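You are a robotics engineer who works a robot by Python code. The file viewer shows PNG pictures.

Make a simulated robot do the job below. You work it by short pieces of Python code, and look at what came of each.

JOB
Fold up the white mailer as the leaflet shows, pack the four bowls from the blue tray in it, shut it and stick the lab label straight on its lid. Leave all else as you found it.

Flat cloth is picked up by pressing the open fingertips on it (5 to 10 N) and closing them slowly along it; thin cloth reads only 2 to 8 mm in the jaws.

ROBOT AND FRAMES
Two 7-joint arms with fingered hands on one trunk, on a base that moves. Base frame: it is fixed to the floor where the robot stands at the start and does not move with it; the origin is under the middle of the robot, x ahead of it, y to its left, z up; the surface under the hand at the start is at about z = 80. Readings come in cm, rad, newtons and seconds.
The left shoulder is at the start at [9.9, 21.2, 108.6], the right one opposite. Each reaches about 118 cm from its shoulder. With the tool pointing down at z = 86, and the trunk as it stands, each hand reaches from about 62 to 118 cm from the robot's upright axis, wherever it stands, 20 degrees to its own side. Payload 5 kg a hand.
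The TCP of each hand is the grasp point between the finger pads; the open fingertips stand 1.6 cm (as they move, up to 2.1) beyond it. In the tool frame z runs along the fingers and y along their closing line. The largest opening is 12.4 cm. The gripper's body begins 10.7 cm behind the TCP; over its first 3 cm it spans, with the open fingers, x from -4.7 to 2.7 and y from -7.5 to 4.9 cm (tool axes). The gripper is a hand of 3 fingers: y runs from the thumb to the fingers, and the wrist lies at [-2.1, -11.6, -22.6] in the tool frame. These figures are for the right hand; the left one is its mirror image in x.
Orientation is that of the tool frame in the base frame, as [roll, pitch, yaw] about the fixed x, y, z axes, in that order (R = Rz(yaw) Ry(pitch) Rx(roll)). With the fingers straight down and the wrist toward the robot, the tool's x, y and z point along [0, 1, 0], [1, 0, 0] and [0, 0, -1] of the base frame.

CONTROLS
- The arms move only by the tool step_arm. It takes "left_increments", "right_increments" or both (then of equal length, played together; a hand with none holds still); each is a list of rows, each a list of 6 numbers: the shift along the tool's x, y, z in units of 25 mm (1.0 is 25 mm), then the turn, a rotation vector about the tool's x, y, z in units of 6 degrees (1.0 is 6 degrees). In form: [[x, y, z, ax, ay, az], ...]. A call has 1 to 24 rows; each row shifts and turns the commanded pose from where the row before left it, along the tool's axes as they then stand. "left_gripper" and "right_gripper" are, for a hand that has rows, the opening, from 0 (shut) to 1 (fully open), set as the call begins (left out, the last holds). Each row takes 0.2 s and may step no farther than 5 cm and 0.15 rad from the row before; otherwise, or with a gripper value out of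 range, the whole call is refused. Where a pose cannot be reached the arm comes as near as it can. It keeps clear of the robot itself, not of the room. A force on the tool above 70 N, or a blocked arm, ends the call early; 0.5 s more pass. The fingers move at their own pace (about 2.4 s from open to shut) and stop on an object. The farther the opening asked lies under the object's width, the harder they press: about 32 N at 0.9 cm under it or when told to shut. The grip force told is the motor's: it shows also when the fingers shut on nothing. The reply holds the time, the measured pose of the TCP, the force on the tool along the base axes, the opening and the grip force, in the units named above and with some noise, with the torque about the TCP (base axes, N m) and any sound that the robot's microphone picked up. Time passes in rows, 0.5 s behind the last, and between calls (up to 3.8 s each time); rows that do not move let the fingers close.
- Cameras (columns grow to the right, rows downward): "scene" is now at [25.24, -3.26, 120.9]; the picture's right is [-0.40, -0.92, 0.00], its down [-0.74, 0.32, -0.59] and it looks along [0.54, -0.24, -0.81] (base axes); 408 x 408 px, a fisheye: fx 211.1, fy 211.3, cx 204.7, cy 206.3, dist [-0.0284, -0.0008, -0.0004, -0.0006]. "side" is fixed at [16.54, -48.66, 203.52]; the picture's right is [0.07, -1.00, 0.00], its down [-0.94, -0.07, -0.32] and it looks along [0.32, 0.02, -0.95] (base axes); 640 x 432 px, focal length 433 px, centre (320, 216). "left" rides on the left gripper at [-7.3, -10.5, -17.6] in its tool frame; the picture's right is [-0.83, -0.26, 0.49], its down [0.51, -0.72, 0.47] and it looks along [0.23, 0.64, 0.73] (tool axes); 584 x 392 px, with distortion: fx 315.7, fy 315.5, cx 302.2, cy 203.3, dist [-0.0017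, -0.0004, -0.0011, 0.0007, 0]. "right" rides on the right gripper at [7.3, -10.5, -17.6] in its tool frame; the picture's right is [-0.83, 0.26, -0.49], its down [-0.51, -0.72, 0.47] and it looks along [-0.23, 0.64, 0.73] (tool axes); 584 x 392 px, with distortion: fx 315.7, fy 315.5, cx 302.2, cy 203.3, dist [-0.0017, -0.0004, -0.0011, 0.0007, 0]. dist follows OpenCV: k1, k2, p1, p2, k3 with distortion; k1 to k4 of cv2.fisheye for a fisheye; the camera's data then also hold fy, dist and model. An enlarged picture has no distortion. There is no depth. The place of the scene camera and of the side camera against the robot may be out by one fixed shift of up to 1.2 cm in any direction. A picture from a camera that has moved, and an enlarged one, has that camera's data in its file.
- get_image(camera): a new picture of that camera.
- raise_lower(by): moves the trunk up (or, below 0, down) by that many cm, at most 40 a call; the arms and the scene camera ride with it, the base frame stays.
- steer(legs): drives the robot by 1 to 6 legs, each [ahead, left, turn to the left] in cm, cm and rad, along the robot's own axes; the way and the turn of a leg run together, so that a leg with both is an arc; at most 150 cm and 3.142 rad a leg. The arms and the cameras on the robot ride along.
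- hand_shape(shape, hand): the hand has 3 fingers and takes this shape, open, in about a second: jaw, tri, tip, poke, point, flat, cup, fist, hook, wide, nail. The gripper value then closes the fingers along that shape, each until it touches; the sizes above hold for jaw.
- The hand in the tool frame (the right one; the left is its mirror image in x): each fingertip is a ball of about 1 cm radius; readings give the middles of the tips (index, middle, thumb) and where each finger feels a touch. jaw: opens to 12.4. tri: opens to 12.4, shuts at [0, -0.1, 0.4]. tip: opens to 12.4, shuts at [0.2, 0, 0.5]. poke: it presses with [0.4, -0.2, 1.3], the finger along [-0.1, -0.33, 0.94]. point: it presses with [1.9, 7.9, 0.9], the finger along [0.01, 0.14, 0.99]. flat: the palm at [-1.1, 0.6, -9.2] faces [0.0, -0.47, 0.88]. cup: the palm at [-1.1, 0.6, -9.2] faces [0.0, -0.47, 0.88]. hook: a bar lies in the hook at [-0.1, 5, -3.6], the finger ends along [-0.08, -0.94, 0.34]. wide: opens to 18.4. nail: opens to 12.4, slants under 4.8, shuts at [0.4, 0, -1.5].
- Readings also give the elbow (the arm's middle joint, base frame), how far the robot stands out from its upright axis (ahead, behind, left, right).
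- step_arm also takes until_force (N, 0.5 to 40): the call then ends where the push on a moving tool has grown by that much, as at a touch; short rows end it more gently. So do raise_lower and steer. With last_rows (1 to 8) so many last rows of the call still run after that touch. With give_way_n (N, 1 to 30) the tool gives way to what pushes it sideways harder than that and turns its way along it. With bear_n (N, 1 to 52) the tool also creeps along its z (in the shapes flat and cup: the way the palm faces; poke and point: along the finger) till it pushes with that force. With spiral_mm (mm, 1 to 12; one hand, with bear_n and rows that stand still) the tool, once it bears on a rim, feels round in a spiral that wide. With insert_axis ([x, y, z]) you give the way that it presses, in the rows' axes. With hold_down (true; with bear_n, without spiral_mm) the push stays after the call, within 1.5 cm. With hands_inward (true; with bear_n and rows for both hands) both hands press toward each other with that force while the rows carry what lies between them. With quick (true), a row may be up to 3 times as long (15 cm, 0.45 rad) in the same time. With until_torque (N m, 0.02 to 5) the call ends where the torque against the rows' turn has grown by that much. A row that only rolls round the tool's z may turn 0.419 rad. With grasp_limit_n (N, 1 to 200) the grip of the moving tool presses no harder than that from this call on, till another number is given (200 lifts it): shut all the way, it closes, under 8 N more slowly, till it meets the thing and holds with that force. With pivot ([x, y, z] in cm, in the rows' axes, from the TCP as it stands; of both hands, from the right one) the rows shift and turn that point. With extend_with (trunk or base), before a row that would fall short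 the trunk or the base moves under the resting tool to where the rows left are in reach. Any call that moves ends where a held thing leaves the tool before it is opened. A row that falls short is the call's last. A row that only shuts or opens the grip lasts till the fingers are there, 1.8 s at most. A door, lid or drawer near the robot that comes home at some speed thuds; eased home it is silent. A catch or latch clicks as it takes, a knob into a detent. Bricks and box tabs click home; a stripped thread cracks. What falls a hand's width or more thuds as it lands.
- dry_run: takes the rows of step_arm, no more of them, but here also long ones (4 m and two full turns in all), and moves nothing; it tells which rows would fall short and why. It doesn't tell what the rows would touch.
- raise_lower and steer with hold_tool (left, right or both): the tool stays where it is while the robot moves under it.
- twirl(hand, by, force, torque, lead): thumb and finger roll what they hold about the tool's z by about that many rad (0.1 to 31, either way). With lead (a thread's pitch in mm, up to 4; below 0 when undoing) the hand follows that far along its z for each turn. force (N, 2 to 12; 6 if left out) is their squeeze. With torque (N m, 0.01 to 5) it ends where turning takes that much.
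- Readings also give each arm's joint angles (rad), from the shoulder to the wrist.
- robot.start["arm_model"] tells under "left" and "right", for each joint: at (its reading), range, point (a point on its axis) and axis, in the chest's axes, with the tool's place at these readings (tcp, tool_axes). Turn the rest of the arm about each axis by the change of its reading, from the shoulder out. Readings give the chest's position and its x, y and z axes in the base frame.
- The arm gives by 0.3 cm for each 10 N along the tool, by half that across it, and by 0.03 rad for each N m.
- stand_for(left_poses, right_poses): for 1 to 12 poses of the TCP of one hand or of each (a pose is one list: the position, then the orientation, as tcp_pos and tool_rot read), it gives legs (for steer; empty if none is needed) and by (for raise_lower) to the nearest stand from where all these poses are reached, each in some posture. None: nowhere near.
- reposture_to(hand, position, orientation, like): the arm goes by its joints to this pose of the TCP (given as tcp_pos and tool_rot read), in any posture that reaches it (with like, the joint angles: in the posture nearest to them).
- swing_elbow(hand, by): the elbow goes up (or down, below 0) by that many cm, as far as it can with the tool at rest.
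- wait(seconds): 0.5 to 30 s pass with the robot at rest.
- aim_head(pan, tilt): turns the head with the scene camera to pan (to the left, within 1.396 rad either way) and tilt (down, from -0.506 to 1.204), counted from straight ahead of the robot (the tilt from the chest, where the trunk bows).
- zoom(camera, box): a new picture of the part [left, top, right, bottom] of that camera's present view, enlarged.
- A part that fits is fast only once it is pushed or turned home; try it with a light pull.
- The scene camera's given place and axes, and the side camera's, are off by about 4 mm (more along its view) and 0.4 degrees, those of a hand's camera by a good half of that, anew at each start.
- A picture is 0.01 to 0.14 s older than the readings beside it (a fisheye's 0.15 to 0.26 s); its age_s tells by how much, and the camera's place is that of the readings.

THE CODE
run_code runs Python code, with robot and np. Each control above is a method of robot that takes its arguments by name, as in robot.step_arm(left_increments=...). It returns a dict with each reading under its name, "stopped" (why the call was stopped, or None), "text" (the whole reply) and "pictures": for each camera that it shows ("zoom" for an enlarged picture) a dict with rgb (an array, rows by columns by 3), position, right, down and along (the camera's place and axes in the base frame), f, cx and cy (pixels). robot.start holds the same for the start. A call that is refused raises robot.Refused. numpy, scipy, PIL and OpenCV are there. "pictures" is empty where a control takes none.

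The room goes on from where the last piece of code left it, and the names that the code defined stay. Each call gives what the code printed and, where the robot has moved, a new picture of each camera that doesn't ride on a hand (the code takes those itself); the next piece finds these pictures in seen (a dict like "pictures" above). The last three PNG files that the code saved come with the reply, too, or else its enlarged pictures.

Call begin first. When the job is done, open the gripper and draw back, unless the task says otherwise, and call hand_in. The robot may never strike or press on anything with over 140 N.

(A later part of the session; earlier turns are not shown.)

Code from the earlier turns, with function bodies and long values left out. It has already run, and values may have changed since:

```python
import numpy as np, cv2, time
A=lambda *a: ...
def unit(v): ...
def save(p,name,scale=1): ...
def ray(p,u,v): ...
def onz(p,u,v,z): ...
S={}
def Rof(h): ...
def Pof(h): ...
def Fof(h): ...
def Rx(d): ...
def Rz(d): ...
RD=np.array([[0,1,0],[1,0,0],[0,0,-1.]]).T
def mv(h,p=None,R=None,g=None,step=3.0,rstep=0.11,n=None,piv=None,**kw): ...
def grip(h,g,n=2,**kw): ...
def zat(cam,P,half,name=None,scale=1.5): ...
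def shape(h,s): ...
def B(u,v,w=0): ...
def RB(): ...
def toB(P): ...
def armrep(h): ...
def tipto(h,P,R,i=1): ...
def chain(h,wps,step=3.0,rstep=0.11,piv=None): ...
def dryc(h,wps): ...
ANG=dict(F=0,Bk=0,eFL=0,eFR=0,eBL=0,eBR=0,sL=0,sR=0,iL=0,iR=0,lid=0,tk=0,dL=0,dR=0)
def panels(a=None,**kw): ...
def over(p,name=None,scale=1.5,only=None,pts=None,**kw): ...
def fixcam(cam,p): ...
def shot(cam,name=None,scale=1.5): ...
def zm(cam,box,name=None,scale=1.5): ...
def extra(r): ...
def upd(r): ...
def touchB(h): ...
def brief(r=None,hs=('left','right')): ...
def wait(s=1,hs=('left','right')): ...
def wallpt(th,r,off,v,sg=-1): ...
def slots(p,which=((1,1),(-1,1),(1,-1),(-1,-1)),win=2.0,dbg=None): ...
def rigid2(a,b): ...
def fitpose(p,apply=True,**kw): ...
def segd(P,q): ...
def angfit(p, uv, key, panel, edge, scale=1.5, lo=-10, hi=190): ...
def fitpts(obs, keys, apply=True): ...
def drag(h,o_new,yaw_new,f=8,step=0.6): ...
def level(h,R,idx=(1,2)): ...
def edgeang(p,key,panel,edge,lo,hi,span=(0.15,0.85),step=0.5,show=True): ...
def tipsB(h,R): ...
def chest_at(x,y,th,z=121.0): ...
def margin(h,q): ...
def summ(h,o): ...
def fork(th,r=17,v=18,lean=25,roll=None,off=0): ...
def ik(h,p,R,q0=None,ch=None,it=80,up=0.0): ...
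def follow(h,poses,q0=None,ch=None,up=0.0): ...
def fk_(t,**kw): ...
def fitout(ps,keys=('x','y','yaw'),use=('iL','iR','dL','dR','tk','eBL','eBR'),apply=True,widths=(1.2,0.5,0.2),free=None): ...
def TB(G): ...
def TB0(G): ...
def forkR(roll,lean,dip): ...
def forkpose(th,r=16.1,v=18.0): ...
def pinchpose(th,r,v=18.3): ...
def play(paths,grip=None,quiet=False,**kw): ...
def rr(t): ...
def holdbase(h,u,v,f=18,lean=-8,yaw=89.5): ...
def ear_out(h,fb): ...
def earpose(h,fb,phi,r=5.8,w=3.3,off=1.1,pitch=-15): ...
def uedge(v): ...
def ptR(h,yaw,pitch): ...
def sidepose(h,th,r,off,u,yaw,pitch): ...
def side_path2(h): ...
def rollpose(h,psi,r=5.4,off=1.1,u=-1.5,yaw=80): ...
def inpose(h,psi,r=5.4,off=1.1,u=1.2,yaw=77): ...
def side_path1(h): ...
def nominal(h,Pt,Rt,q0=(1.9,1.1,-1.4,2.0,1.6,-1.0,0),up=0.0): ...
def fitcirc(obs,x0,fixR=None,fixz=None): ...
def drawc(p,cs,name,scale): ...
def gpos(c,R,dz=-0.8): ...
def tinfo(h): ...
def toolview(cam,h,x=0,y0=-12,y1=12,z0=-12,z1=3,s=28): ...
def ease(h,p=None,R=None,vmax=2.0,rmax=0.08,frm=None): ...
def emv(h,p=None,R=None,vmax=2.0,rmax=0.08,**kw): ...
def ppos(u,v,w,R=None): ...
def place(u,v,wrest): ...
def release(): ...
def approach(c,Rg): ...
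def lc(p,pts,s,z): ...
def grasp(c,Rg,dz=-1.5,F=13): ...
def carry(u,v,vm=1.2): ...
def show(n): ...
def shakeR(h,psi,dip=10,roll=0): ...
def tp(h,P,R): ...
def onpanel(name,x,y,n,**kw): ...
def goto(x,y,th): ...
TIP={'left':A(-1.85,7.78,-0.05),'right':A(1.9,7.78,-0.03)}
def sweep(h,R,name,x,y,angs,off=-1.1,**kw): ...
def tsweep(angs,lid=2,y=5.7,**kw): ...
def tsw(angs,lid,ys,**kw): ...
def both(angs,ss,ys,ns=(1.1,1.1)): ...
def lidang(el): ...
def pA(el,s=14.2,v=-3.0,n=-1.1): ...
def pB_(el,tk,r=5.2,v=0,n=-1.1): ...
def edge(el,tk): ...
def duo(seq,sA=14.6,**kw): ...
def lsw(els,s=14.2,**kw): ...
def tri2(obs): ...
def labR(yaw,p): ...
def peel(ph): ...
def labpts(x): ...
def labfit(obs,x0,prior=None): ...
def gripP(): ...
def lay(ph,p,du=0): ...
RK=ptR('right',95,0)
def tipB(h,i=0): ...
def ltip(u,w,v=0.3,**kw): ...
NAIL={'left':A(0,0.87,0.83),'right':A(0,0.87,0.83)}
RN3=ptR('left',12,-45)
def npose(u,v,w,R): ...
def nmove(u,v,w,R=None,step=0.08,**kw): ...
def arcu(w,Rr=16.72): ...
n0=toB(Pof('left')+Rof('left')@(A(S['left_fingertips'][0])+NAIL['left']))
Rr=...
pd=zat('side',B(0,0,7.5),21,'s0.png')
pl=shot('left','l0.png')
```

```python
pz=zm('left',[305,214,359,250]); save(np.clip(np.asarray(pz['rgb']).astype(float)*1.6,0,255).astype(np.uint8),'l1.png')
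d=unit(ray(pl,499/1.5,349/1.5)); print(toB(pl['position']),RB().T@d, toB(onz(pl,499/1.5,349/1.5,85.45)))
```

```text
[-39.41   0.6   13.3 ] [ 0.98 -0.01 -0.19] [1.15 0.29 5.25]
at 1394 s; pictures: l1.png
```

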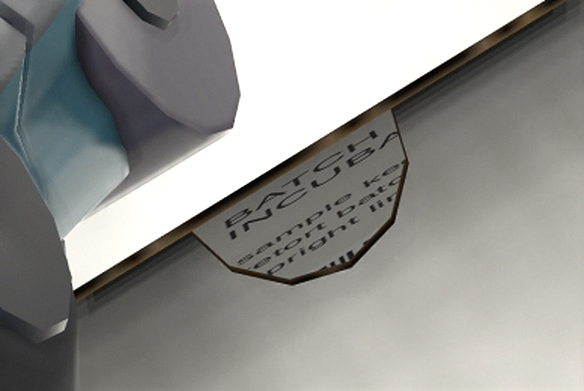

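```python
ANG.update(F=90,Bk=88,lid=65,tk=72)
obs=[(pd,1.5,'F',2,58,478),(pd,1.5,'F',3,853,545),(pd,1.5,'lid',(0,1),300,126),(pd,1.5,'lid',(0,1),700,157),(pd,1.5,'lid',2,51,391),(pd,1.5,'lid',3,828,457),(pd,1.5,'tk',(4,5),300,540),(pd,1.5,'tk',(4,5),650,569),(pd,1.5,'base',0,856,586),(pd,1.5,'base',3,108,522),(pl,1.5,'tk',(4,5),600,281)]
fitpts(obs,('x','y','yaw','F','Bk','lid','tk'))
EL=180-ANG['Bk']-ANG['lid']; print('el',EL,'edge',edge(EL,ANG['tk']))
RS=shakeR('left',50,10,-15)
e0=edge(EL,ANG['tk'])
wl=[(tp('left',B(-15,3,12),RS),RS),(tp('left',B(-14,3,e0[2]-1.6),RS),RS),(tp('left',B(-9.8,1,e0[2]-1.6),RS),RS),(tp('left',B(-6,1,17),RS),RS),(tp('left',B(6,1,21),RS),RS),(tp('left',B(15,1,19),RS),RS)]
ps_=chain('left',wl,piv=TIP['left']); o=follow('left',ps_); print(summ('left',o))
for x,(p,R) in list(zip(o,ps_))[::3]: print(toB(p+R@TIP['left']),x[0],'elb',x[3][3],'wr',x[3][5])
print(dryc('left',wl))
```

```text
res [ 0.25  0.03 -0.21 -0.    0.05 -0.01 -0.06  0.04  0.04  0.   -0.02  0.01 -0.02 -0.01 -0.01  0.01 -0.01]
{'o': array([ 54.27, -28.19,  80.2 ]), 'yaw': np.float64(-0.7297128470626786), 'tilt': 0, 'ue': -3.3} {'F': 89.0, 'Bk': 88.6, 'lid': 68.8, 'tk': 81.5}
el 22.54009925698088 edge [-10.33  -0.     7.78]
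err 0.0/0.00 marg 0.11 j4 elbz 73 wrz 82
[-13.94   0.2   13.67] [ 1.08  0.75 -1.25  2.4  -0.61 -1.33  1.43] elb [ 6.24 25.3  89.05] wr [ 12.03 -18.16  95.46]
[-14.23   0.96  13.21] [ 0.94  0.74 -1.16  2.37 -0.69 -1.2   1.72] elb [ 2.09 25.47 86.61] wr [ 11.74 -17.3   93.03]
[-14.52   1.73  12.76] [ 0.8   0.71 -1.05  2.34 -0.77 -1.07  2.02] elb [-2.36 24.51 83.8 ] wr [ 11.38 -17.05  90.67]
[-14.81   2.49  12.3 ] [ 0.62  0.62 -0.89  2.31 -0.86 -0.91  2.27] elb [-8.39 21.58 80.08] wr [ 10.95 -17.37  88.57]
[-14.5    3.     9.09] [ 0.41  0.45 -0.68  2.23 -0.96 -0.66  2.4 ] elb [-17.15  15.21  76.08] wr [ 11.13 -17.85  84.48]
[-9.8   1.    6.18] [ 0.4   0.26 -0.55  2.08 -0.91 -0.48  2.26] elb [-18.37   7.11  73.5 ] wr [ 15.81 -19.91  81.57]
[-6.95  1.   14.3 ] [ 0.52  0.27 -0.56  2.18 -0.63 -0.63  2.03] elb [-12.47   7.18  73.59] wr [ 18.66 -19.94  89.69]
[-1.2  1.  18.6] [ 0.67  0.25 -0.53  2.13 -0.47 -0.69  1.92] elb [-5.7   5.88 74.33] wr [ 24.41 -20.02  93.99]
[ 6.  1. 21.] [ 0.81  0.22 -0.5   2.   -0.36 -0.68  1.87] elb [ 0.77  4.31 75.99] wr [ 31.61 -20.11  96.39]
[12.75  1.   19.5 ] [ 0.9   0.18 -0.47  1.82 -0.32 -0.58  1.85] elb [ 4.51  2.34 77.28] wr [ 38.35 -20.19  94.89]
every row is in reach
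left fingertips at the last pose, as now bent (base frame): [[69.1, -27.6, 99.3], [58.5, -26.3, 95.2], [63.9, -27.4, 99.3]]
at 1394 s; pictures: scene, side
```

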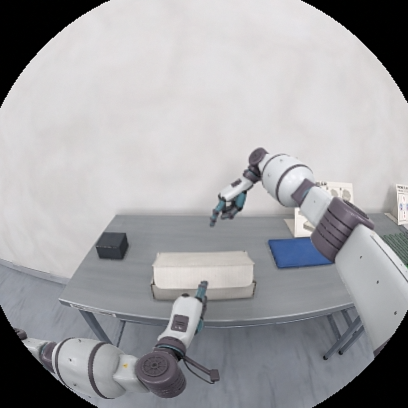

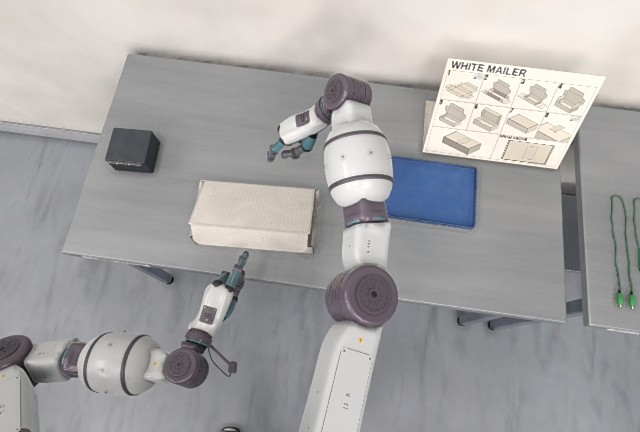

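```python
TK=ANG['tk']
def openpose(el,a=1.1,off=1.0,v=0.0,tk=None,yaw=15):
    ph=min(max(el+12,37),94); R=ptR('left',yaw,ph-82); E=edge(el,TK if tk is None else tk); t=np.radians(ph)
    d=A(np.cos(t),0,-np.sin(t)); n=A(np.sin(t),0,np.cos(t)); c=E+a*d-off*n; c[1]=v
    return tp('left',B(*c),R),R
wl=[openpose(EL,a=-2.0,off=2.2),openpose(EL,a=0.9,off=1.7)]+[openpose(e) for e in range(25,125,10)]
o=follow('left',chain('left',wl,piv=TIP['left'])); print(summ('left',o),o[-1][0]); print(dryc('left',wl))
print([toB(p+R@TIP['left']) for p,R in wl[:3]])
r=play({'left':chain('left',[(tp('left',B(-15,0,12),RN3),RN3),wl[0]],step=1.5)},quiet=True,until_force=3)
r=play({'left':chain('left',[wl[1]],step=0.3)},quiet=True,until_force=2); wait(0.5,('left',))
pc=zat('scene',B(-8,0,8),10,'c0.png')
for els in (np.arange(21,31,1.5),np.arange(32,44,2),np.arange(44,57,2)):
    r=play({'left':[openpose(e,a=min(1.4,0.9+0.04*(e-21))) for e in els]},quiet=True,until_force=5); wait(0.5,('left',))
    if r['stopped'] or np.linalg.norm(Fof('left'))<0.6: break
pc=zat('scene',B(-2,0,12),22,'c1.png'); pl=shot('left','l0.png')
```

```text
err 0.0/0.00 marg 0.14 j4 elbz 90 wrz 88 [ 2.16  0.56 -1.42  1.6   1.31 -1.46  0.82]
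every row is in reach
left fingertips at the last pose, as now bent (base frame): [[62.4, -28.4, 105.9], [56.6, -23.2, 114.4], [59.2, -27.8, 110.0]]
[array([-13.25,   0.  ,   7.23]), array([-10.63,   0.  ,   5.88]), array([-10.03,   0.  ,   7.13])]
  L pB [-15.29   3.16   0.62] FBm [ 0.26 -0.32 -0.02] op 11.93 g 0.0 point  
  L pB [-15.41   3.39   3.5 ] FBm [-0.45  0.06 -0.28] op 11.89 g 0.0 point  [-10.5    0.45  10.28] - -
  L pB [-15.25   3.5    8.68] FBm [-0.79 -0.01 -0.63] op 0.0 g 0.0 point  [-9.23  0.1  13.98] - -
  L pB [-14.51   3.62  14.46] FBm [-1.02  0.37 -0.24] op 0.0 g 0.0 point  [-7.39 -0.05 17.92] - -
at 1410 s; pictures: scene, side, c0.png, c1.png, l0.png
```

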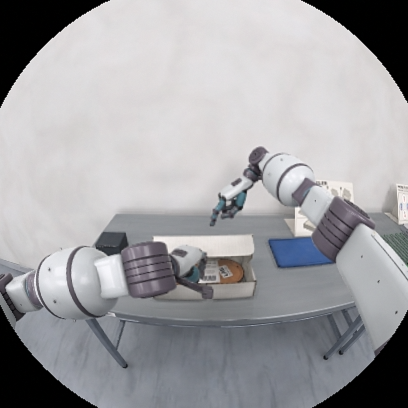

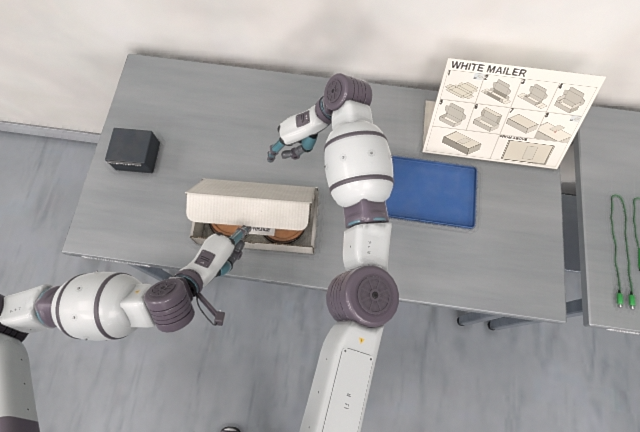

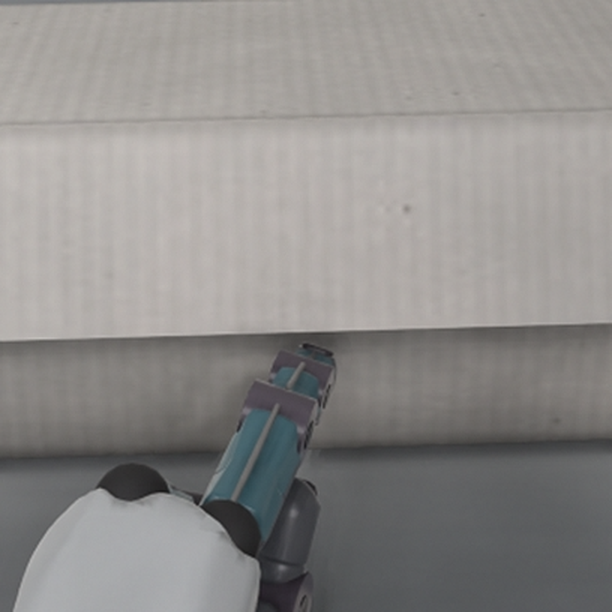

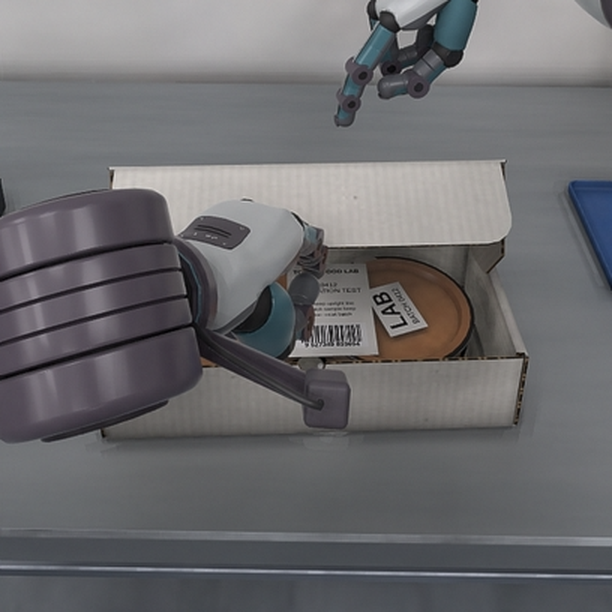

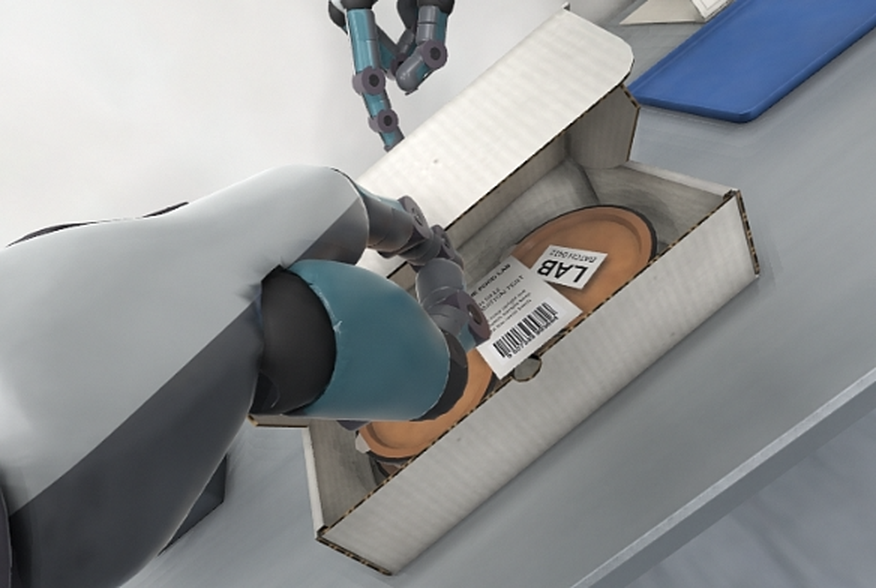

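```python
RW2=ptR('right',80,-25)
r=play({'right':chain('right',[(tp('right',B(13,-24,20),RK),RK),(tp('right',B(2,-26,20),RW2),RW2)])},quiet=True); armrep('right')
for els in (np.arange(58,80,3),np.arange(82,100,3),np.arange(101,119,2.5)):
    r=play({'left':[openpose(e,a=1.5) for e in els]},quiet=True,until_force=4); wait(0.5,('left',))
    if r['stopped'] or np.linalg.norm(Fof('left'))<0.4: break
armrep('left')
pd=zat('side',B(4,0,12),26,'s0.png'); pr=shot('right','r0.png')
```

```text
> right hand out of reach, approached as far as the arm can: row 4 (row 4: the arm is stretched; short by 1.0 cm and 0.0 rad)
right q [ 2.07  0.23 -1.16  0.23  1.82 -1.72 -1.66] elbow [ 28.64 -55.8  120.01] wrist [ 72.49 -61.85 121.64] fk err [-0.1   0.04 -0.17]
  L pB [-9.6   3.81 23.26] FBm [-0.61 -0.34  0.49] op 11.94 g 0.2 point  [-1.7   0.08 23.6 ] - -
  L pB [-4.68  3.91 26.23] FBm [-0.33  0.04 -0.36] op 0.0 g 0.0 point  [ 3.15  0.07 25.76] - -
  > stopped in row 3 (left hand): the force on the tool changed by as much as was asked; the commanded pose now lies on the row's line, as far along as the tool got
  L pB [-2.71  3.64 26.61] FBm [-1.93  0.52  0.55] op 0.0 g 0.0 point  [ 5.14 -0.23 26.34] - -
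left q [ 1.9   0.52 -1.06  1.73  1.11 -1.71  0.81] elbow [ 27.48  15.53 113.37] wrist [ 45.85 -20.53 131.42] fk err [0.06 0.06 0.16]
at 1421 s; pictures: scene, side, s0.png, r0.png
```

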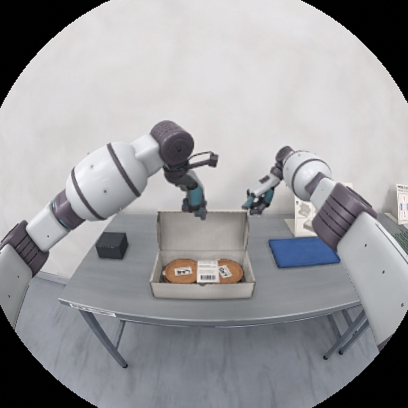

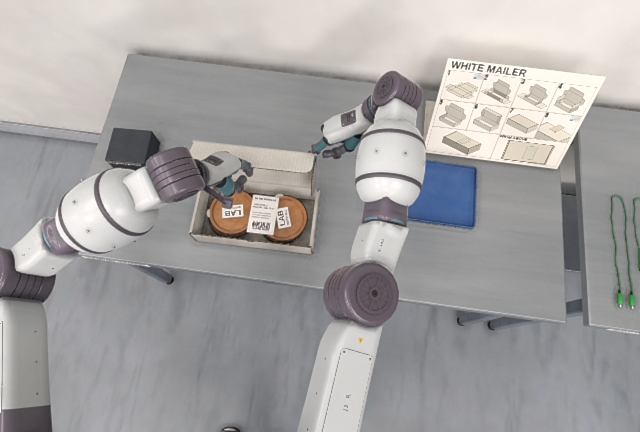

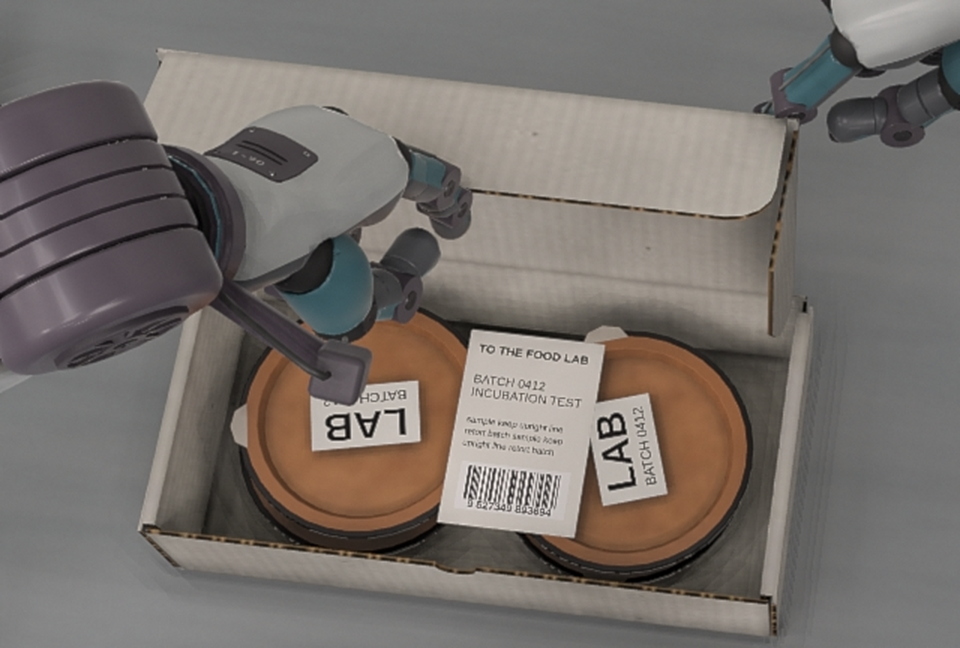

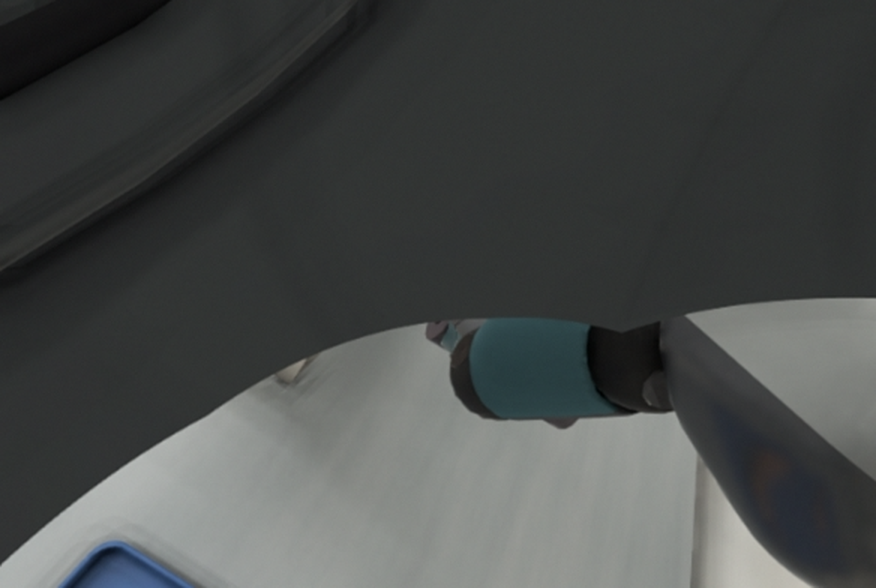

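```python
print(tipB('right')); wait(0.5)
t0=tipB('right'); R1=ptR('right',80,-8)
wr=[(tp('right',B(t0[0]+0.3,t0[1]-3,t0[2]),R1),R1),(tp('right',B(10,-25,19),RW2),RW2),(tp('right',B(2,-26,20),RW2),RW2)]
print(dryc('right',wr))
r=play({'right':chain('right',wr,step=1.5,rstep=0.06,piv=TIP['right'])},quiet=True,until_force=4); armrep('right'); print(tipB('right')); wait(0.5)
pd=zat('side',B(4,0,12),26,'s0.png')
```

```text
[ 12.42 -14.54  19.28]
  L pB [-2.7   3.64 26.6 ] FBm [-1.22  0.15  0.8 ] op 11.88 g 0.0 point  [ 5.31 -0.28 26.51] - -
  R pB [ 15.23 -22.01  19.21] FBm [ 1.09 -0.38  0.27] op 11.9 g 0.1 point  [ 11.76 -15.7   23.95] - -
every row is in reach
right fingertips at the last pose, as now bent (base frame): [[56.0, -54.3, 100.0], [57.3, -65.5, 102.6], [54.7, -59.2, 101.3]]
right q [ 1.61  0.84 -0.83  1.11  2.16 -1.43 -1.31] elbow [ 11.15 -81.2  106.48] wrist [ 55.06 -81.58 112.27] fk err [ 0.24 -0.01 -0.1 ]
[  1.89 -26.04  19.89]
  L pB [-2.68  3.63 26.6 ] FBm [-0.7   0.12  0.33] op 0.01 g 0.1 point  
  R pB [  2.63 -33.29  16.63] FBm [-0.16  0.11  0.16] op 11.9 g 0.0 point
at 1431 s; pictures: scene, side, s0.png
```

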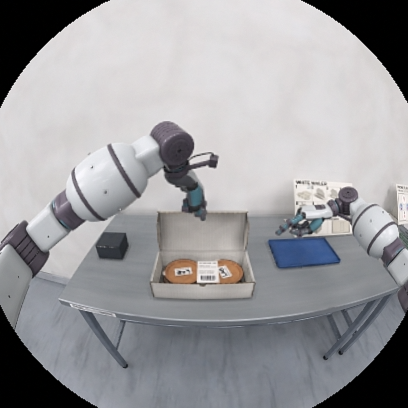

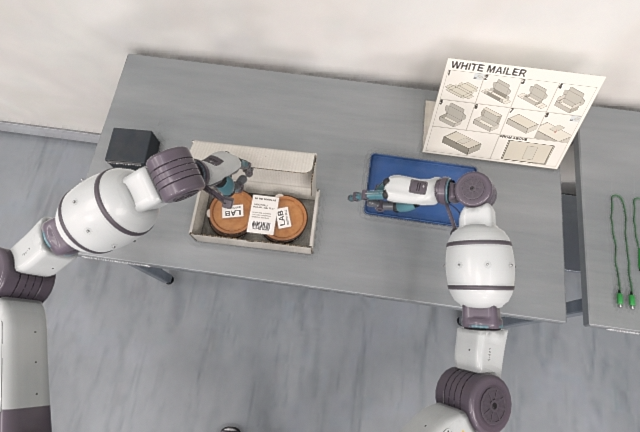

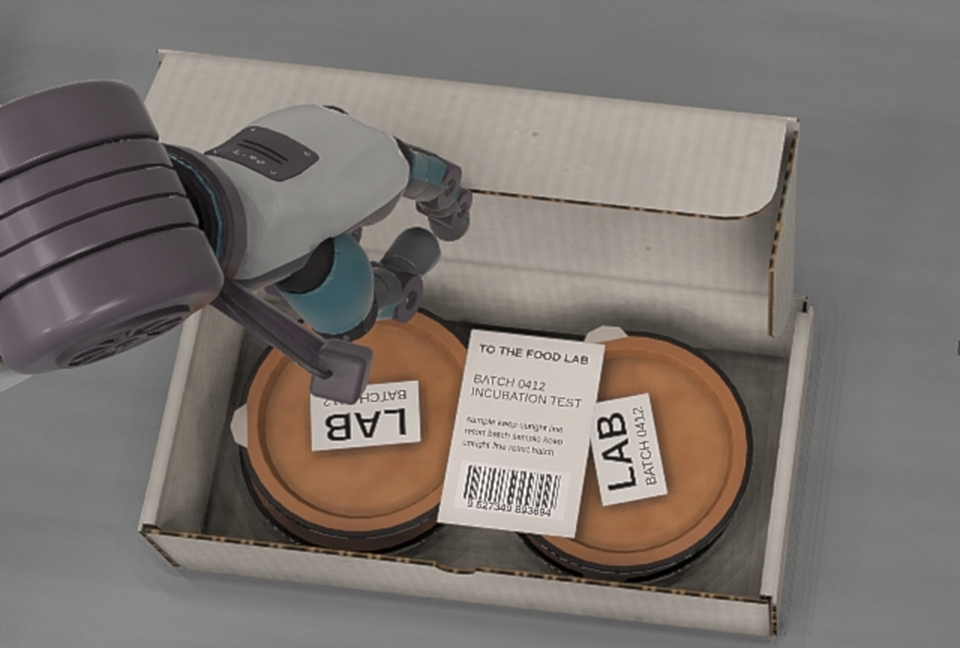

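```python
for els in (np.arange(106,119,2.5),np.arange(121,133,2.2)):
    r=play({'left':[openpose(e,a=1.6) for e in els]},quiet=True,until_force=3); wait(0.5,('left',))
    if r['stopped']: break
r=play({'left':[openpose(e,a=1.6) for e in np.arange(els[-1],92,-4)]},quiet=True); wait(0.5,('left',))
L0=ptR('left',30,-5)
r=play({'left':chain('left',[(tp('left',B(-4,8,27),L0),L0),(tp('left',B(-5,18,24),L0),L0)],piv=TIP['left'])},quiet=True); armrep('left')
pd=zat('side',B(4,0,12),26,'s0.png'); pd2=zat('side',B(0,-2,5.3),12,'s1.png'); pr=zat('right',B(2,-2,12),16,'r0.png')
```

```text
L pB [ 2.57  3.93 26.54] FBm [-1.02  0.02  0.01] op 0.01 g 0.0 point  [10.52  0.12 26.71] - -
  L pB [ 6.96  3.71 25.55] FBm [-0.79 -0.65  0.24] op 0.0 g 0.1 point  [14.95 -0.03 26.48] - -
  L pB [-4.67  3.64 25.79] FBm [ 0.29 -0.35 -0.19] op 0.0 g 0.0 point  
left q [ 1.59  1.13 -0.85  2.16  1.21 -1.24  0.47] elbow [  7.36  37.37 110.99] wrist [ 32.88   4.04 125.19] fk err [-0.03 -0.03  0.06]
at 1442 s; pictures: scene, side, s0.png, s1.png, r0.png
```

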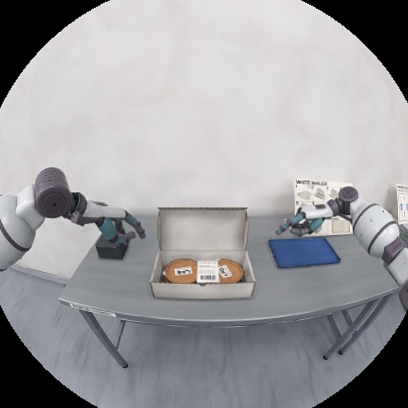

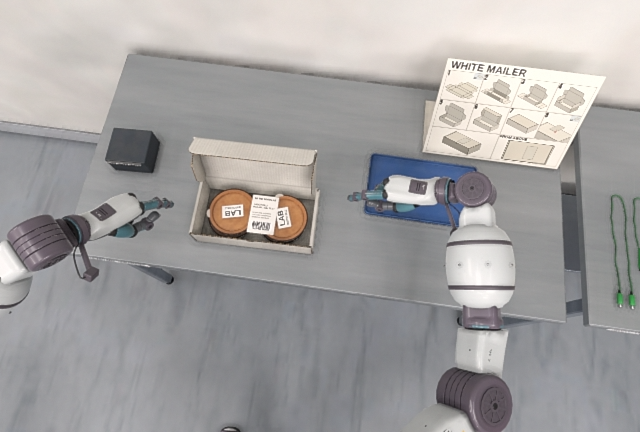

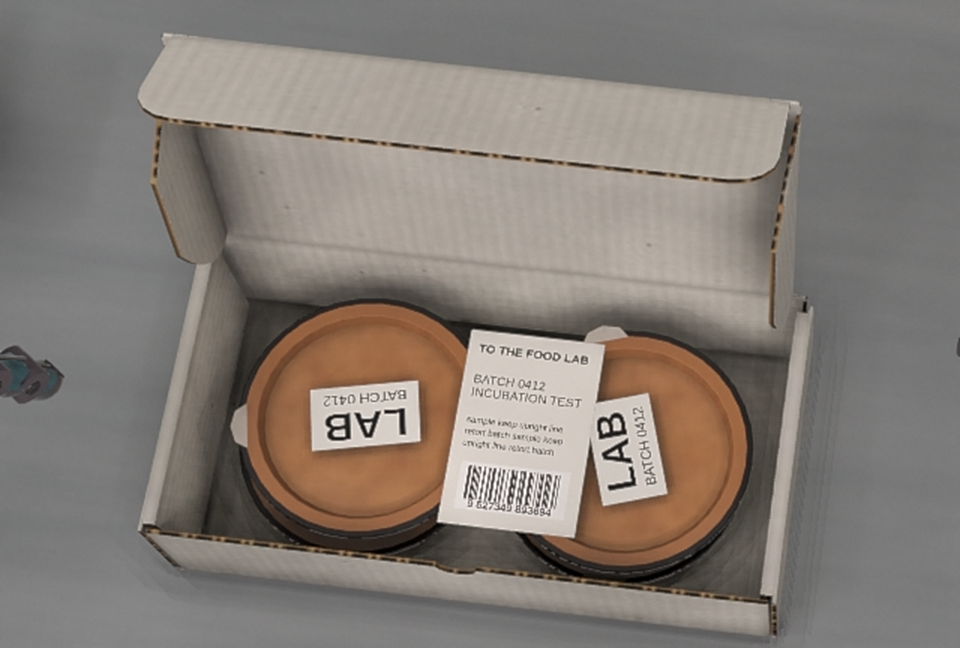

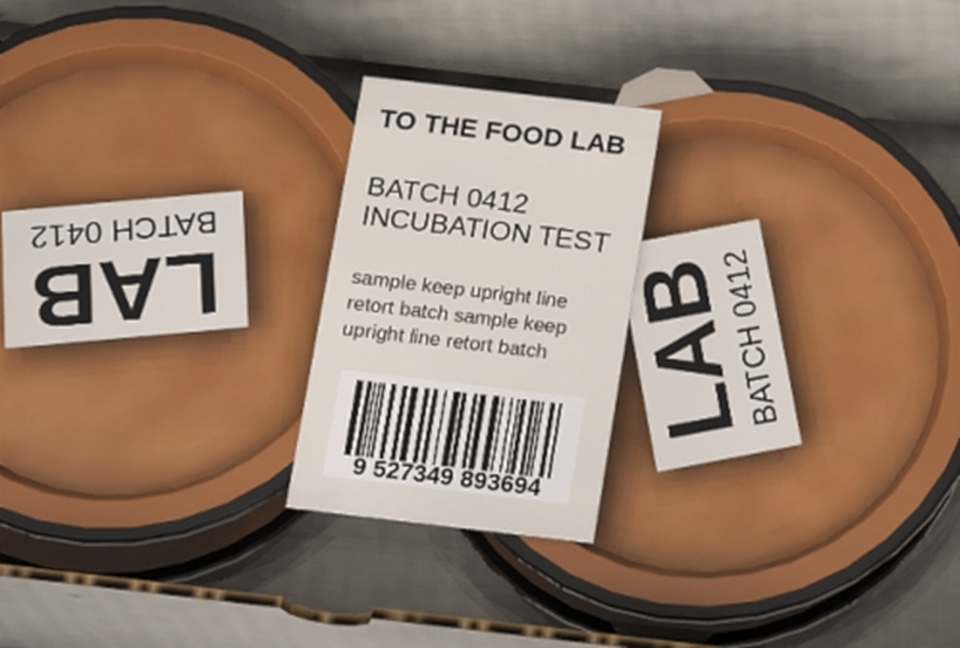

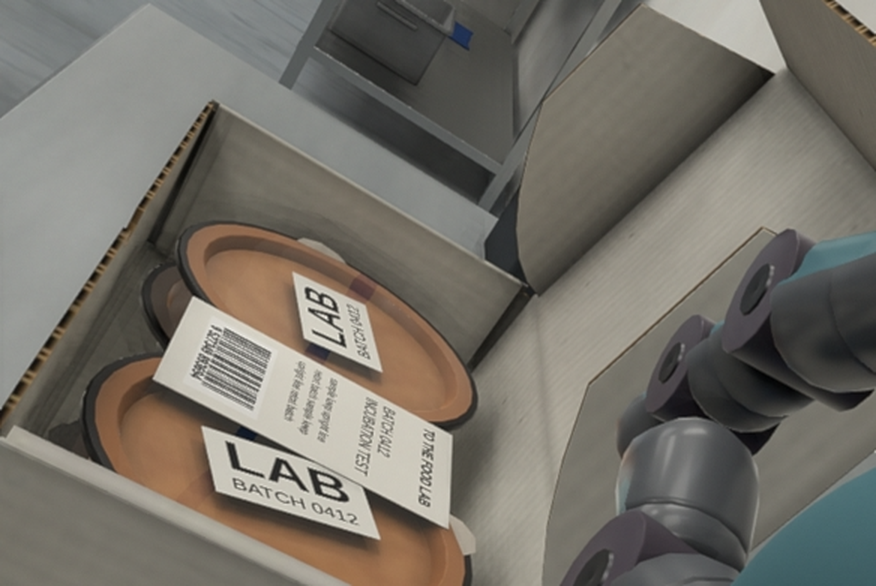

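```python
ANG.update(Bk=86,lid=-12)
obs=[(pd,1.5,'F',2,143,526),(pd,1.5,'F',3,773,601),(pd,1.5,'lid',(0,1),300,244),(pd,1.5,'lid',(0,1),700,286),(pd,1.5,'lid',2,165,37),(pd,1.5,'lid',3,798,103),(pd,1.5,'tk',(4,5),300,134),(pd,1.5,'tk',(4,5),650,172),(pd,1.5,'base',0,775,634),(pd,1.5,'base',3,179,567),
(pd,1.5,'dL',5,155,181),(pd,1.5,'dL',4,178,258),(pd,1.5,'dR',5,773,254),(pd,1.5,'dR',4,773,325),(pd,1.5,'base',(1,2),270,302)]
fitpts(obs,('x','y','yaw','F','Bk','lid','tk','dL','dR'))
x=labfit([(pd2,1.5,'FL',363,76,2),(pd2,1.5,'FR',662,111,2),(pd2,1.5,'NR',594,543,2),(pd2,1.5,'NL',286,507,2),(pr,1.5,'FL',452,430,1),(pr,1.5,'FR',449,527,1),(pr,1.5,'NR',153,380,1),(pr,1.5,'NL',195,297,1)],[0,-2,5.3,0,0,0])
print('bowls',toB(lc(pd,[(310,390),(418,380),(421,442),(312,452)],1.5,85.4)),toB(lc(pd,[(648,394),(603,505)],1.5,85.4)))
print('front top',toB(onpanel('F',0,7.75,0.14)),'back top',toB(onpanel('Bk',0,7.75,0.14)),'tuck edge',edge(180-ANG['Bk']-ANG['lid'],ANG['tk']))
shape('left','jaw'); 
for g in (1.0,0.9): 
    grip('left',g,n=4); print(S['left_fingertips'])
```

```text
res [ 0.22  0.09 -0.28 -0.08  0.04 -0.08 -0.07  0.   -0.01  0.1  -0.    0.   -0.06  0.13  0.15  0.02 -0.1   0.08  0.1  -0.04  0.05 -0.13 -0.02 -0.07  0.12]
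{'o': array([ 54.59, -28.03,  80.2 ]), 'yaw': np.float64(-2.5541401518957523), 'tilt': 0, 'ue': -3.3} {'F': 90.7, 'Bk': 84.9, 'lid': -8.2, 'tk': 72.0, 'dL': 95.8, 'dR': 92.3}
label u,v,w,yaw,pitch,roll [ 0.16 -1.97  5.64  0.18 -0.04  0.61] res [-0.04 -0.1   0.02 -0.16  0.01  0.06 -0.04  0.09  0.07  0.19  0.01  0.13 -0.12 -0.08 -0.15 -0.16]
{'FL': array([5.9 , 1.86, 5.69]), 'FR': array([ 5.92, -5.78,  5.61]), 'NR': array([-5.58, -5.81,  5.6 ]), 'NL': array([-5.6 ,  1.83,  5.68])}
bowls [0.2  6.98 5.2 ] [-0.01 -7.77  5.2 ]
front top [-8.16 -0.    7.75] back top [8.95 0.   7.73] tuck edge [ 6.62 -0.   27.47]
  L pB [-12.13  22.85  23.49] FBm [0.12 0.08 0.03] op 11.68 g 0.0 jaw  
  R pB [  3.39 -33.35  16.63] FBm [ 0.11 -0.02 -0.36] op 11.9 g 0.0 point  
[[-0.9, 7.09, 0.39], [1.5, 7.09, 0.58], [0.02, -7.14, 0.16]]
  L pB [-12.13  22.85  23.49] FBm [-0.06 -0.07  0.19] op 11.1 g 0.1 jaw  
  R pB [  3.39 -33.35  16.63] FBm [ 0.18 -0.12  0.15] op 11.9 g 0.1 point  
[[-0.88, 6.59, 0.56], [1.51, 6.5, 0.48], [0.0, -6.7, 0.46]]
at 1445 s; pictures: scene, side
```

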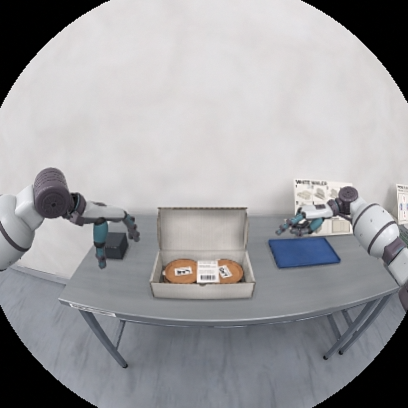

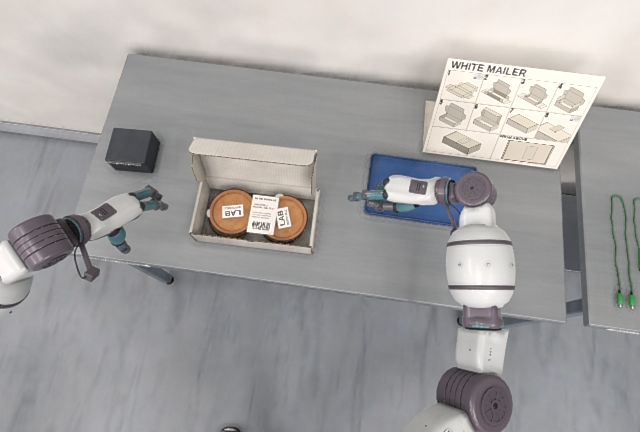

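```python
RE=RB()@Rz(0.2)@RD@Rx(-0.8)
VG=-1.6
wl=[(B(-8,12,16),RB()@Rz(-15)@RD),(B(-5,VG,13),RE),(B(0.0,VG,11),RE),(B(0.0,VG,9.5),RE)]
o=follow('left',chain('left',wl)); print(summ('left',o),o[-1][0]); print(dryc('left',wl+[(B(0.2,VG,5.5),RE)]))
r=play({'left':chain('left',wl,step=2)},grip={'left':0.985},quiet=True,until_force=4); wait(0.5,('left',)); armrep('left')
print([tipB('left',i) for i in range(3)])
pz=zat('left',B(0.5,-2,5.5),8.5,'l1.png'); pr=zat('right',B(0.5,-2,8),11,'r0.png'); pd2=zat('side',B(0,-2,5.3),12,'s1.png')
```

```text
err 0.0/0.00 marg 0.36 j4 elbz 108 wrz 112 [ 1.83  0.51 -1.41  1.77  0.73 -1.44  1.27]
every row is in reach
left fingertips at the last pose, as now bent (base frame): [[61.1, -30.8, 85.3], [61.2, -28.4, 85.3], [48.0, -29.3, 85.3]]
  L pB [ 0.16 -1.69  9.69] FBm [0.24 0.26 0.18] op 12.24 g 0.2 jaw  
left q [ 1.64  0.46 -1.15  1.77  0.6  -1.55  1.11] elbow [ 25.37  12.52 101.82] wrist [ 42.96 -26.82 112.13] fk err [-0.01  0.12 -0.17]
[array([ 6.7 , -2.56,  9.22]), array([ 7.23, -0.28,  9.36]), array([-7.05, -1.69,  9.36])]
at 1460 s; pictures: scene, side, l1.png, r0.png, s1.png
```

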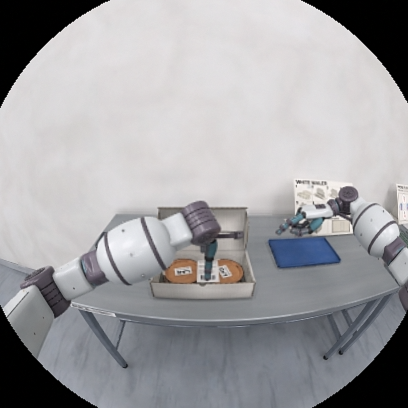

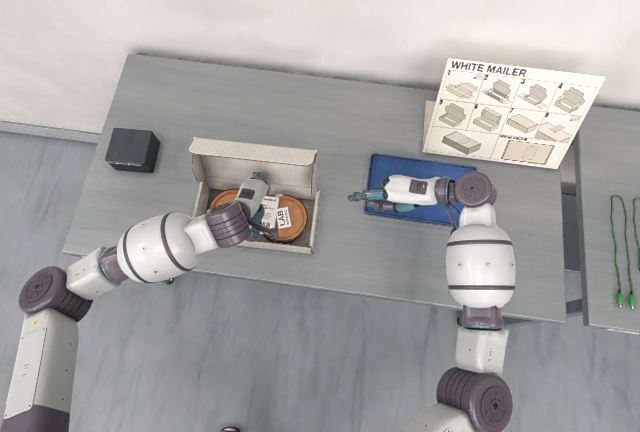

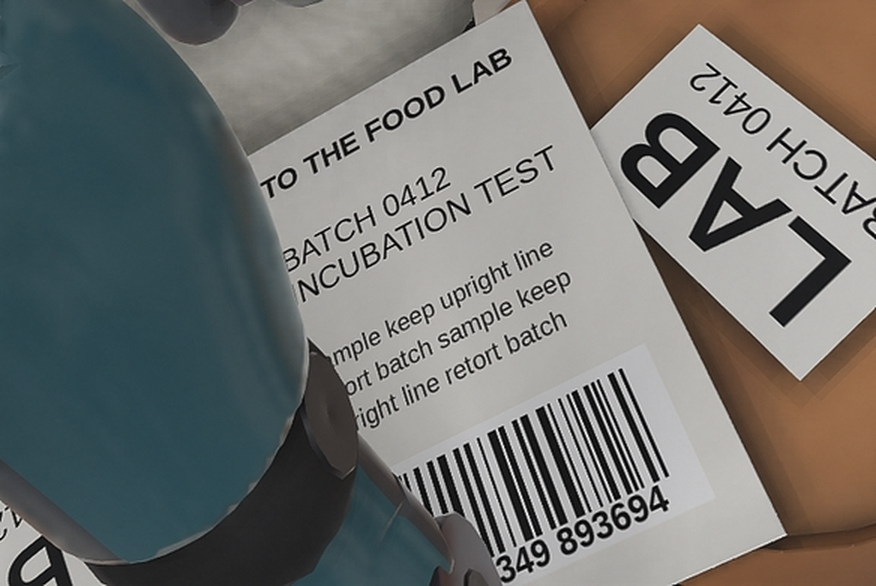

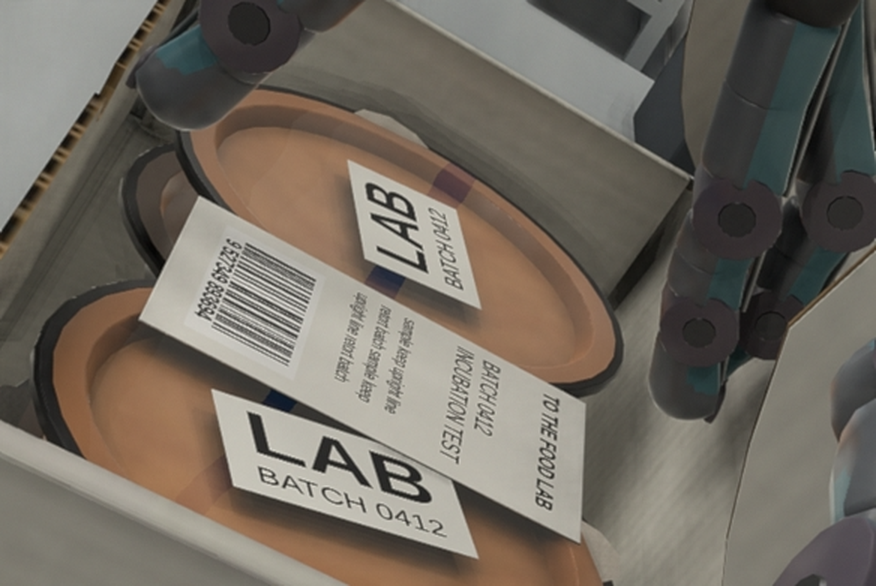

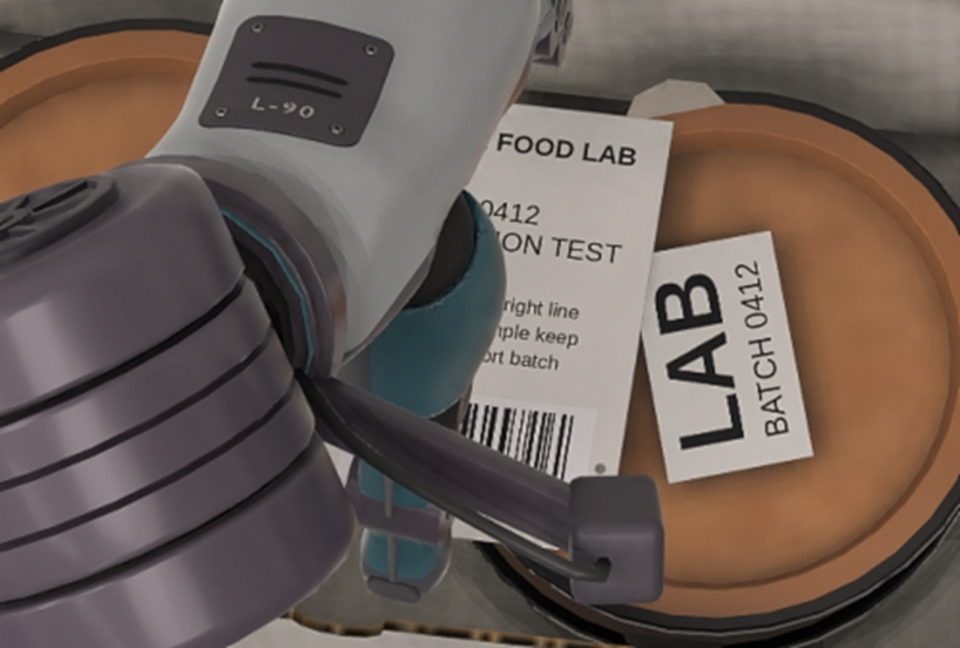

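```python
obsL=[(pz,1.5,'NR',786,537,1.5),(pz,1.5,('FR','NR'),540,28,1.5),(pz,1.5,('FL','FR'),250,153,1.5),(pz,1.5,('FL','FR'),470,31,1.5),(pz,1.5,('NL','NR'),690,582,1.5)]
obsR=[(pr,1.5,'FL',585,401,1),(pr,1.5,'FR',580,542,1),(pr,1.5,'NR',139,319,1),(pr,1.5,'NL',199,197,1)]
flat=lambda x,P:[x[4]*0.1,x[5]*0.1]
x=labfit(obsL,[0,-2,5.3,0,0,0],flat); x=labfit(obsR,[0,-2,5.3,0,0,0],flat); x=labfit(obsL+obsR,[0,-2,5.3,0,0,0],flat)
for k in range(3): wait(0.5,('left',)); print(S['left_fingertips'])
tl=[TB0(tipB('left',i)) for i in range(3)]; save(over(pr,None,only=(),pts=tl),'r0.png')
```

```text
label u,v,w,yaw,pitch,roll [ 0.24 -2.    4.92 -0.37 -0.03  0.3 ] res [ 0.    0.03 -0.01  0.04 -0.04 -0.04 -0.    0.03]
{'FL': array([6.01, 1.78, 4.95]), 'FR': array([ 5.96, -5.86,  4.91]), 'NR': array([-5.54, -5.78,  4.9 ]), 'NL': array([-5.49,  1.86,  4.94])}
label u,v,w,yaw,pitch,roll [ 0.28 -1.22  5.27  0.32 -0.26  0.18] res [-0.    0.03 -0.   -0.02  0.01  0.01 -0.01 -0.02 -0.03  0.02]
{'FL': array([6.  , 2.63, 5.31]), 'FR': array([ 6.05, -5.01,  5.29]), 'NR': array([-5.45, -5.07,  5.23]), 'NL': array([-5.5 ,  2.56,  5.26])}
label u,v,w,yaw,pitch,roll [ 0.06 -2.03  5.52  0.18  0.77  0.17] res [-0.01  0.02  0.12 -0.17 -0.32 -0.03 -0.13  0.19 -0.14  0.19 -0.23 -0.06 -0.21 -0.13  0.08  0.02]
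{'FL': array([5.79, 1.8 , 5.46]), 'FR': array([ 5.82, -5.84,  5.44]), 'NR': array([-5.68, -5.87,  5.59]), 'NL': array([-5.71,  1.77,  5.61])}
  L pB [ 0.15 -1.69  9.69] FBm [-0.02  0.24  0.26] op 12.24 g 0.1 jaw  
[[-0.87, 6.53, 0.56], [1.41, 7.07, 0.41], [0.01, -7.21, 0.24]]
  L pB [ 0.15 -1.69  9.69] FBm [-0.27 -0.07  0.1 ] op 12.24 g 0.1 jaw  
[[-0.87, 6.53, 0.56], [1.41, 7.07, 0.41], [0.01, -7.21, 0.24]]
  L pB [ 0.15 -1.69  9.69] FBm [ 0.29 -0.22 -0.06] op 12.24 g 0.0 jaw  
[[-0.87, 6.53, 0.56], [1.41, 7.07, 0.41], [0.01, -7.21, 0.24]]
at 1461 s; pictures: scene, side, r0.png
```

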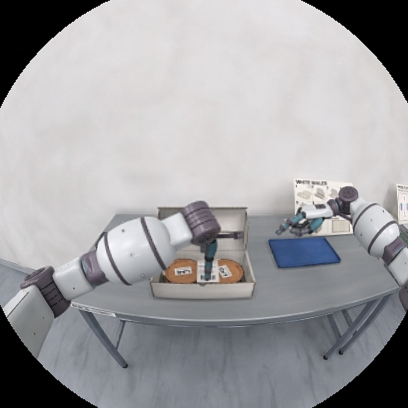

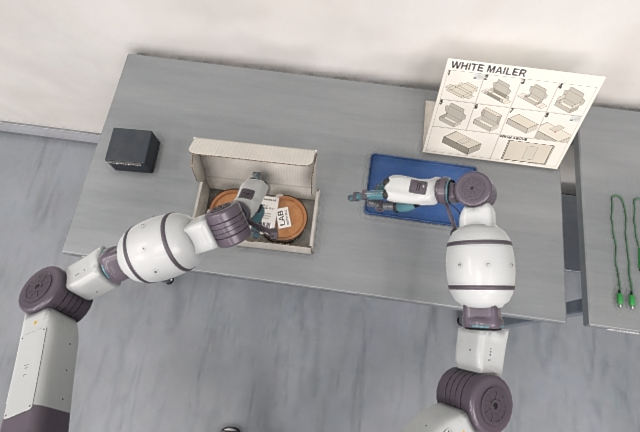

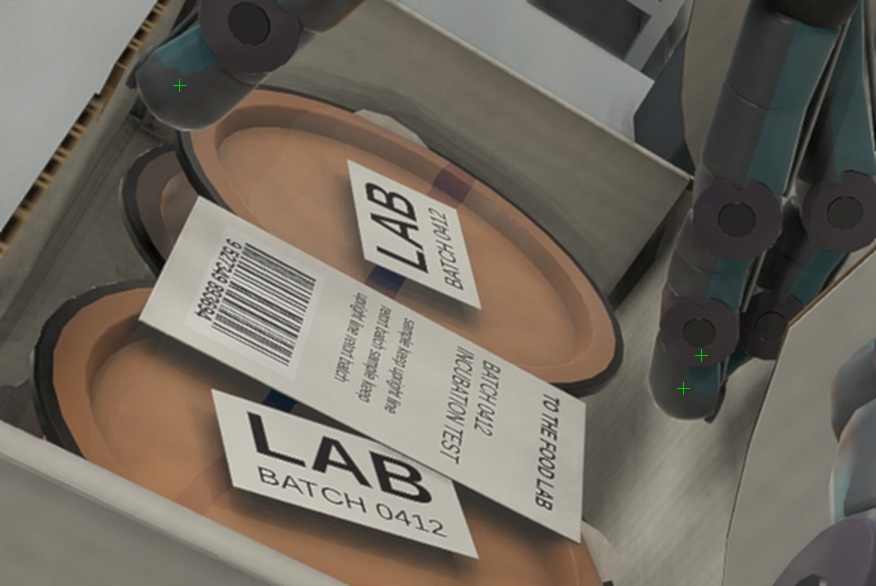

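```python
grip('left',0.9,n=3); grip('left',1.0,n=4); print(S['left_fingertips'])
r=mv('left',B(0.15,VG,7.5),RE,step=0.4,until_force=2.5,quiet=True); wait(0.5,('left',)); print([tipB('left',i) for i in range(3)])
if not r['stopped']:
    r=mv('left',B(0.15,VG,5.65),RE,step=0.2,until_force=2.5,quiet=True); wait(0.5,('left',)); print([tipB('left',i) for i in range(3)])
pz=zat('left',B(0.5,-2,5.5),9.5,'l1.png'); pr=zat('right',B(0.5,-2,6),11,'r0.png')
```

```text
L pB [ 0.15 -1.69  9.69] FBm [ 0.02  0.22 -0.28] op 11.36 g 7.8 jaw  
  R pB [  3.39 -33.35  16.63] FBm [-0.1  -0.11 -0.06] op 11.9 g 0.0 point  
  L pB [ 0.15 -1.69  9.69] FBm [-0.11  0.04 -0.07] op 11.71 g 0.0 jaw  
  R pB [  3.39 -33.35  16.63] FBm [-0.    0.11 -0.04] op 11.9 g 0.1 point  
[[-0.81, 6.95, 0.45], [1.59, 7.12, 0.44], [0.05, -7.21, 0.2]]
  L pB [ 0.08 -1.43  7.35] FBm [-0.06  0.01 -0.38] op 11.71 g 0.1 jaw  
[array([ 7.03, -2.24,  6.97]), array([7.2 , 0.16, 6.99]), array([-7.13, -1.39,  7.07])]
  > stopped in row 5 (left hand): the force on the tool changed by as much as was asked; the commanded pose now lies on the row's line, as far along as the tool got
  L pB [-0.06 -1.6   6.87] FBm [-2.24  0.04 -0.08] op 11.71 g 0.0 jaw  - [ 8.97 -0.08  8.13] -
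[array([ 6.9 , -2.36,  6.51]), array([ 7.02, -0.08,  6.41]), array([-7.26, -1.6 ,  6.57])]
at 1473 s; pictures: scene, side, l1.png, r0.png
```

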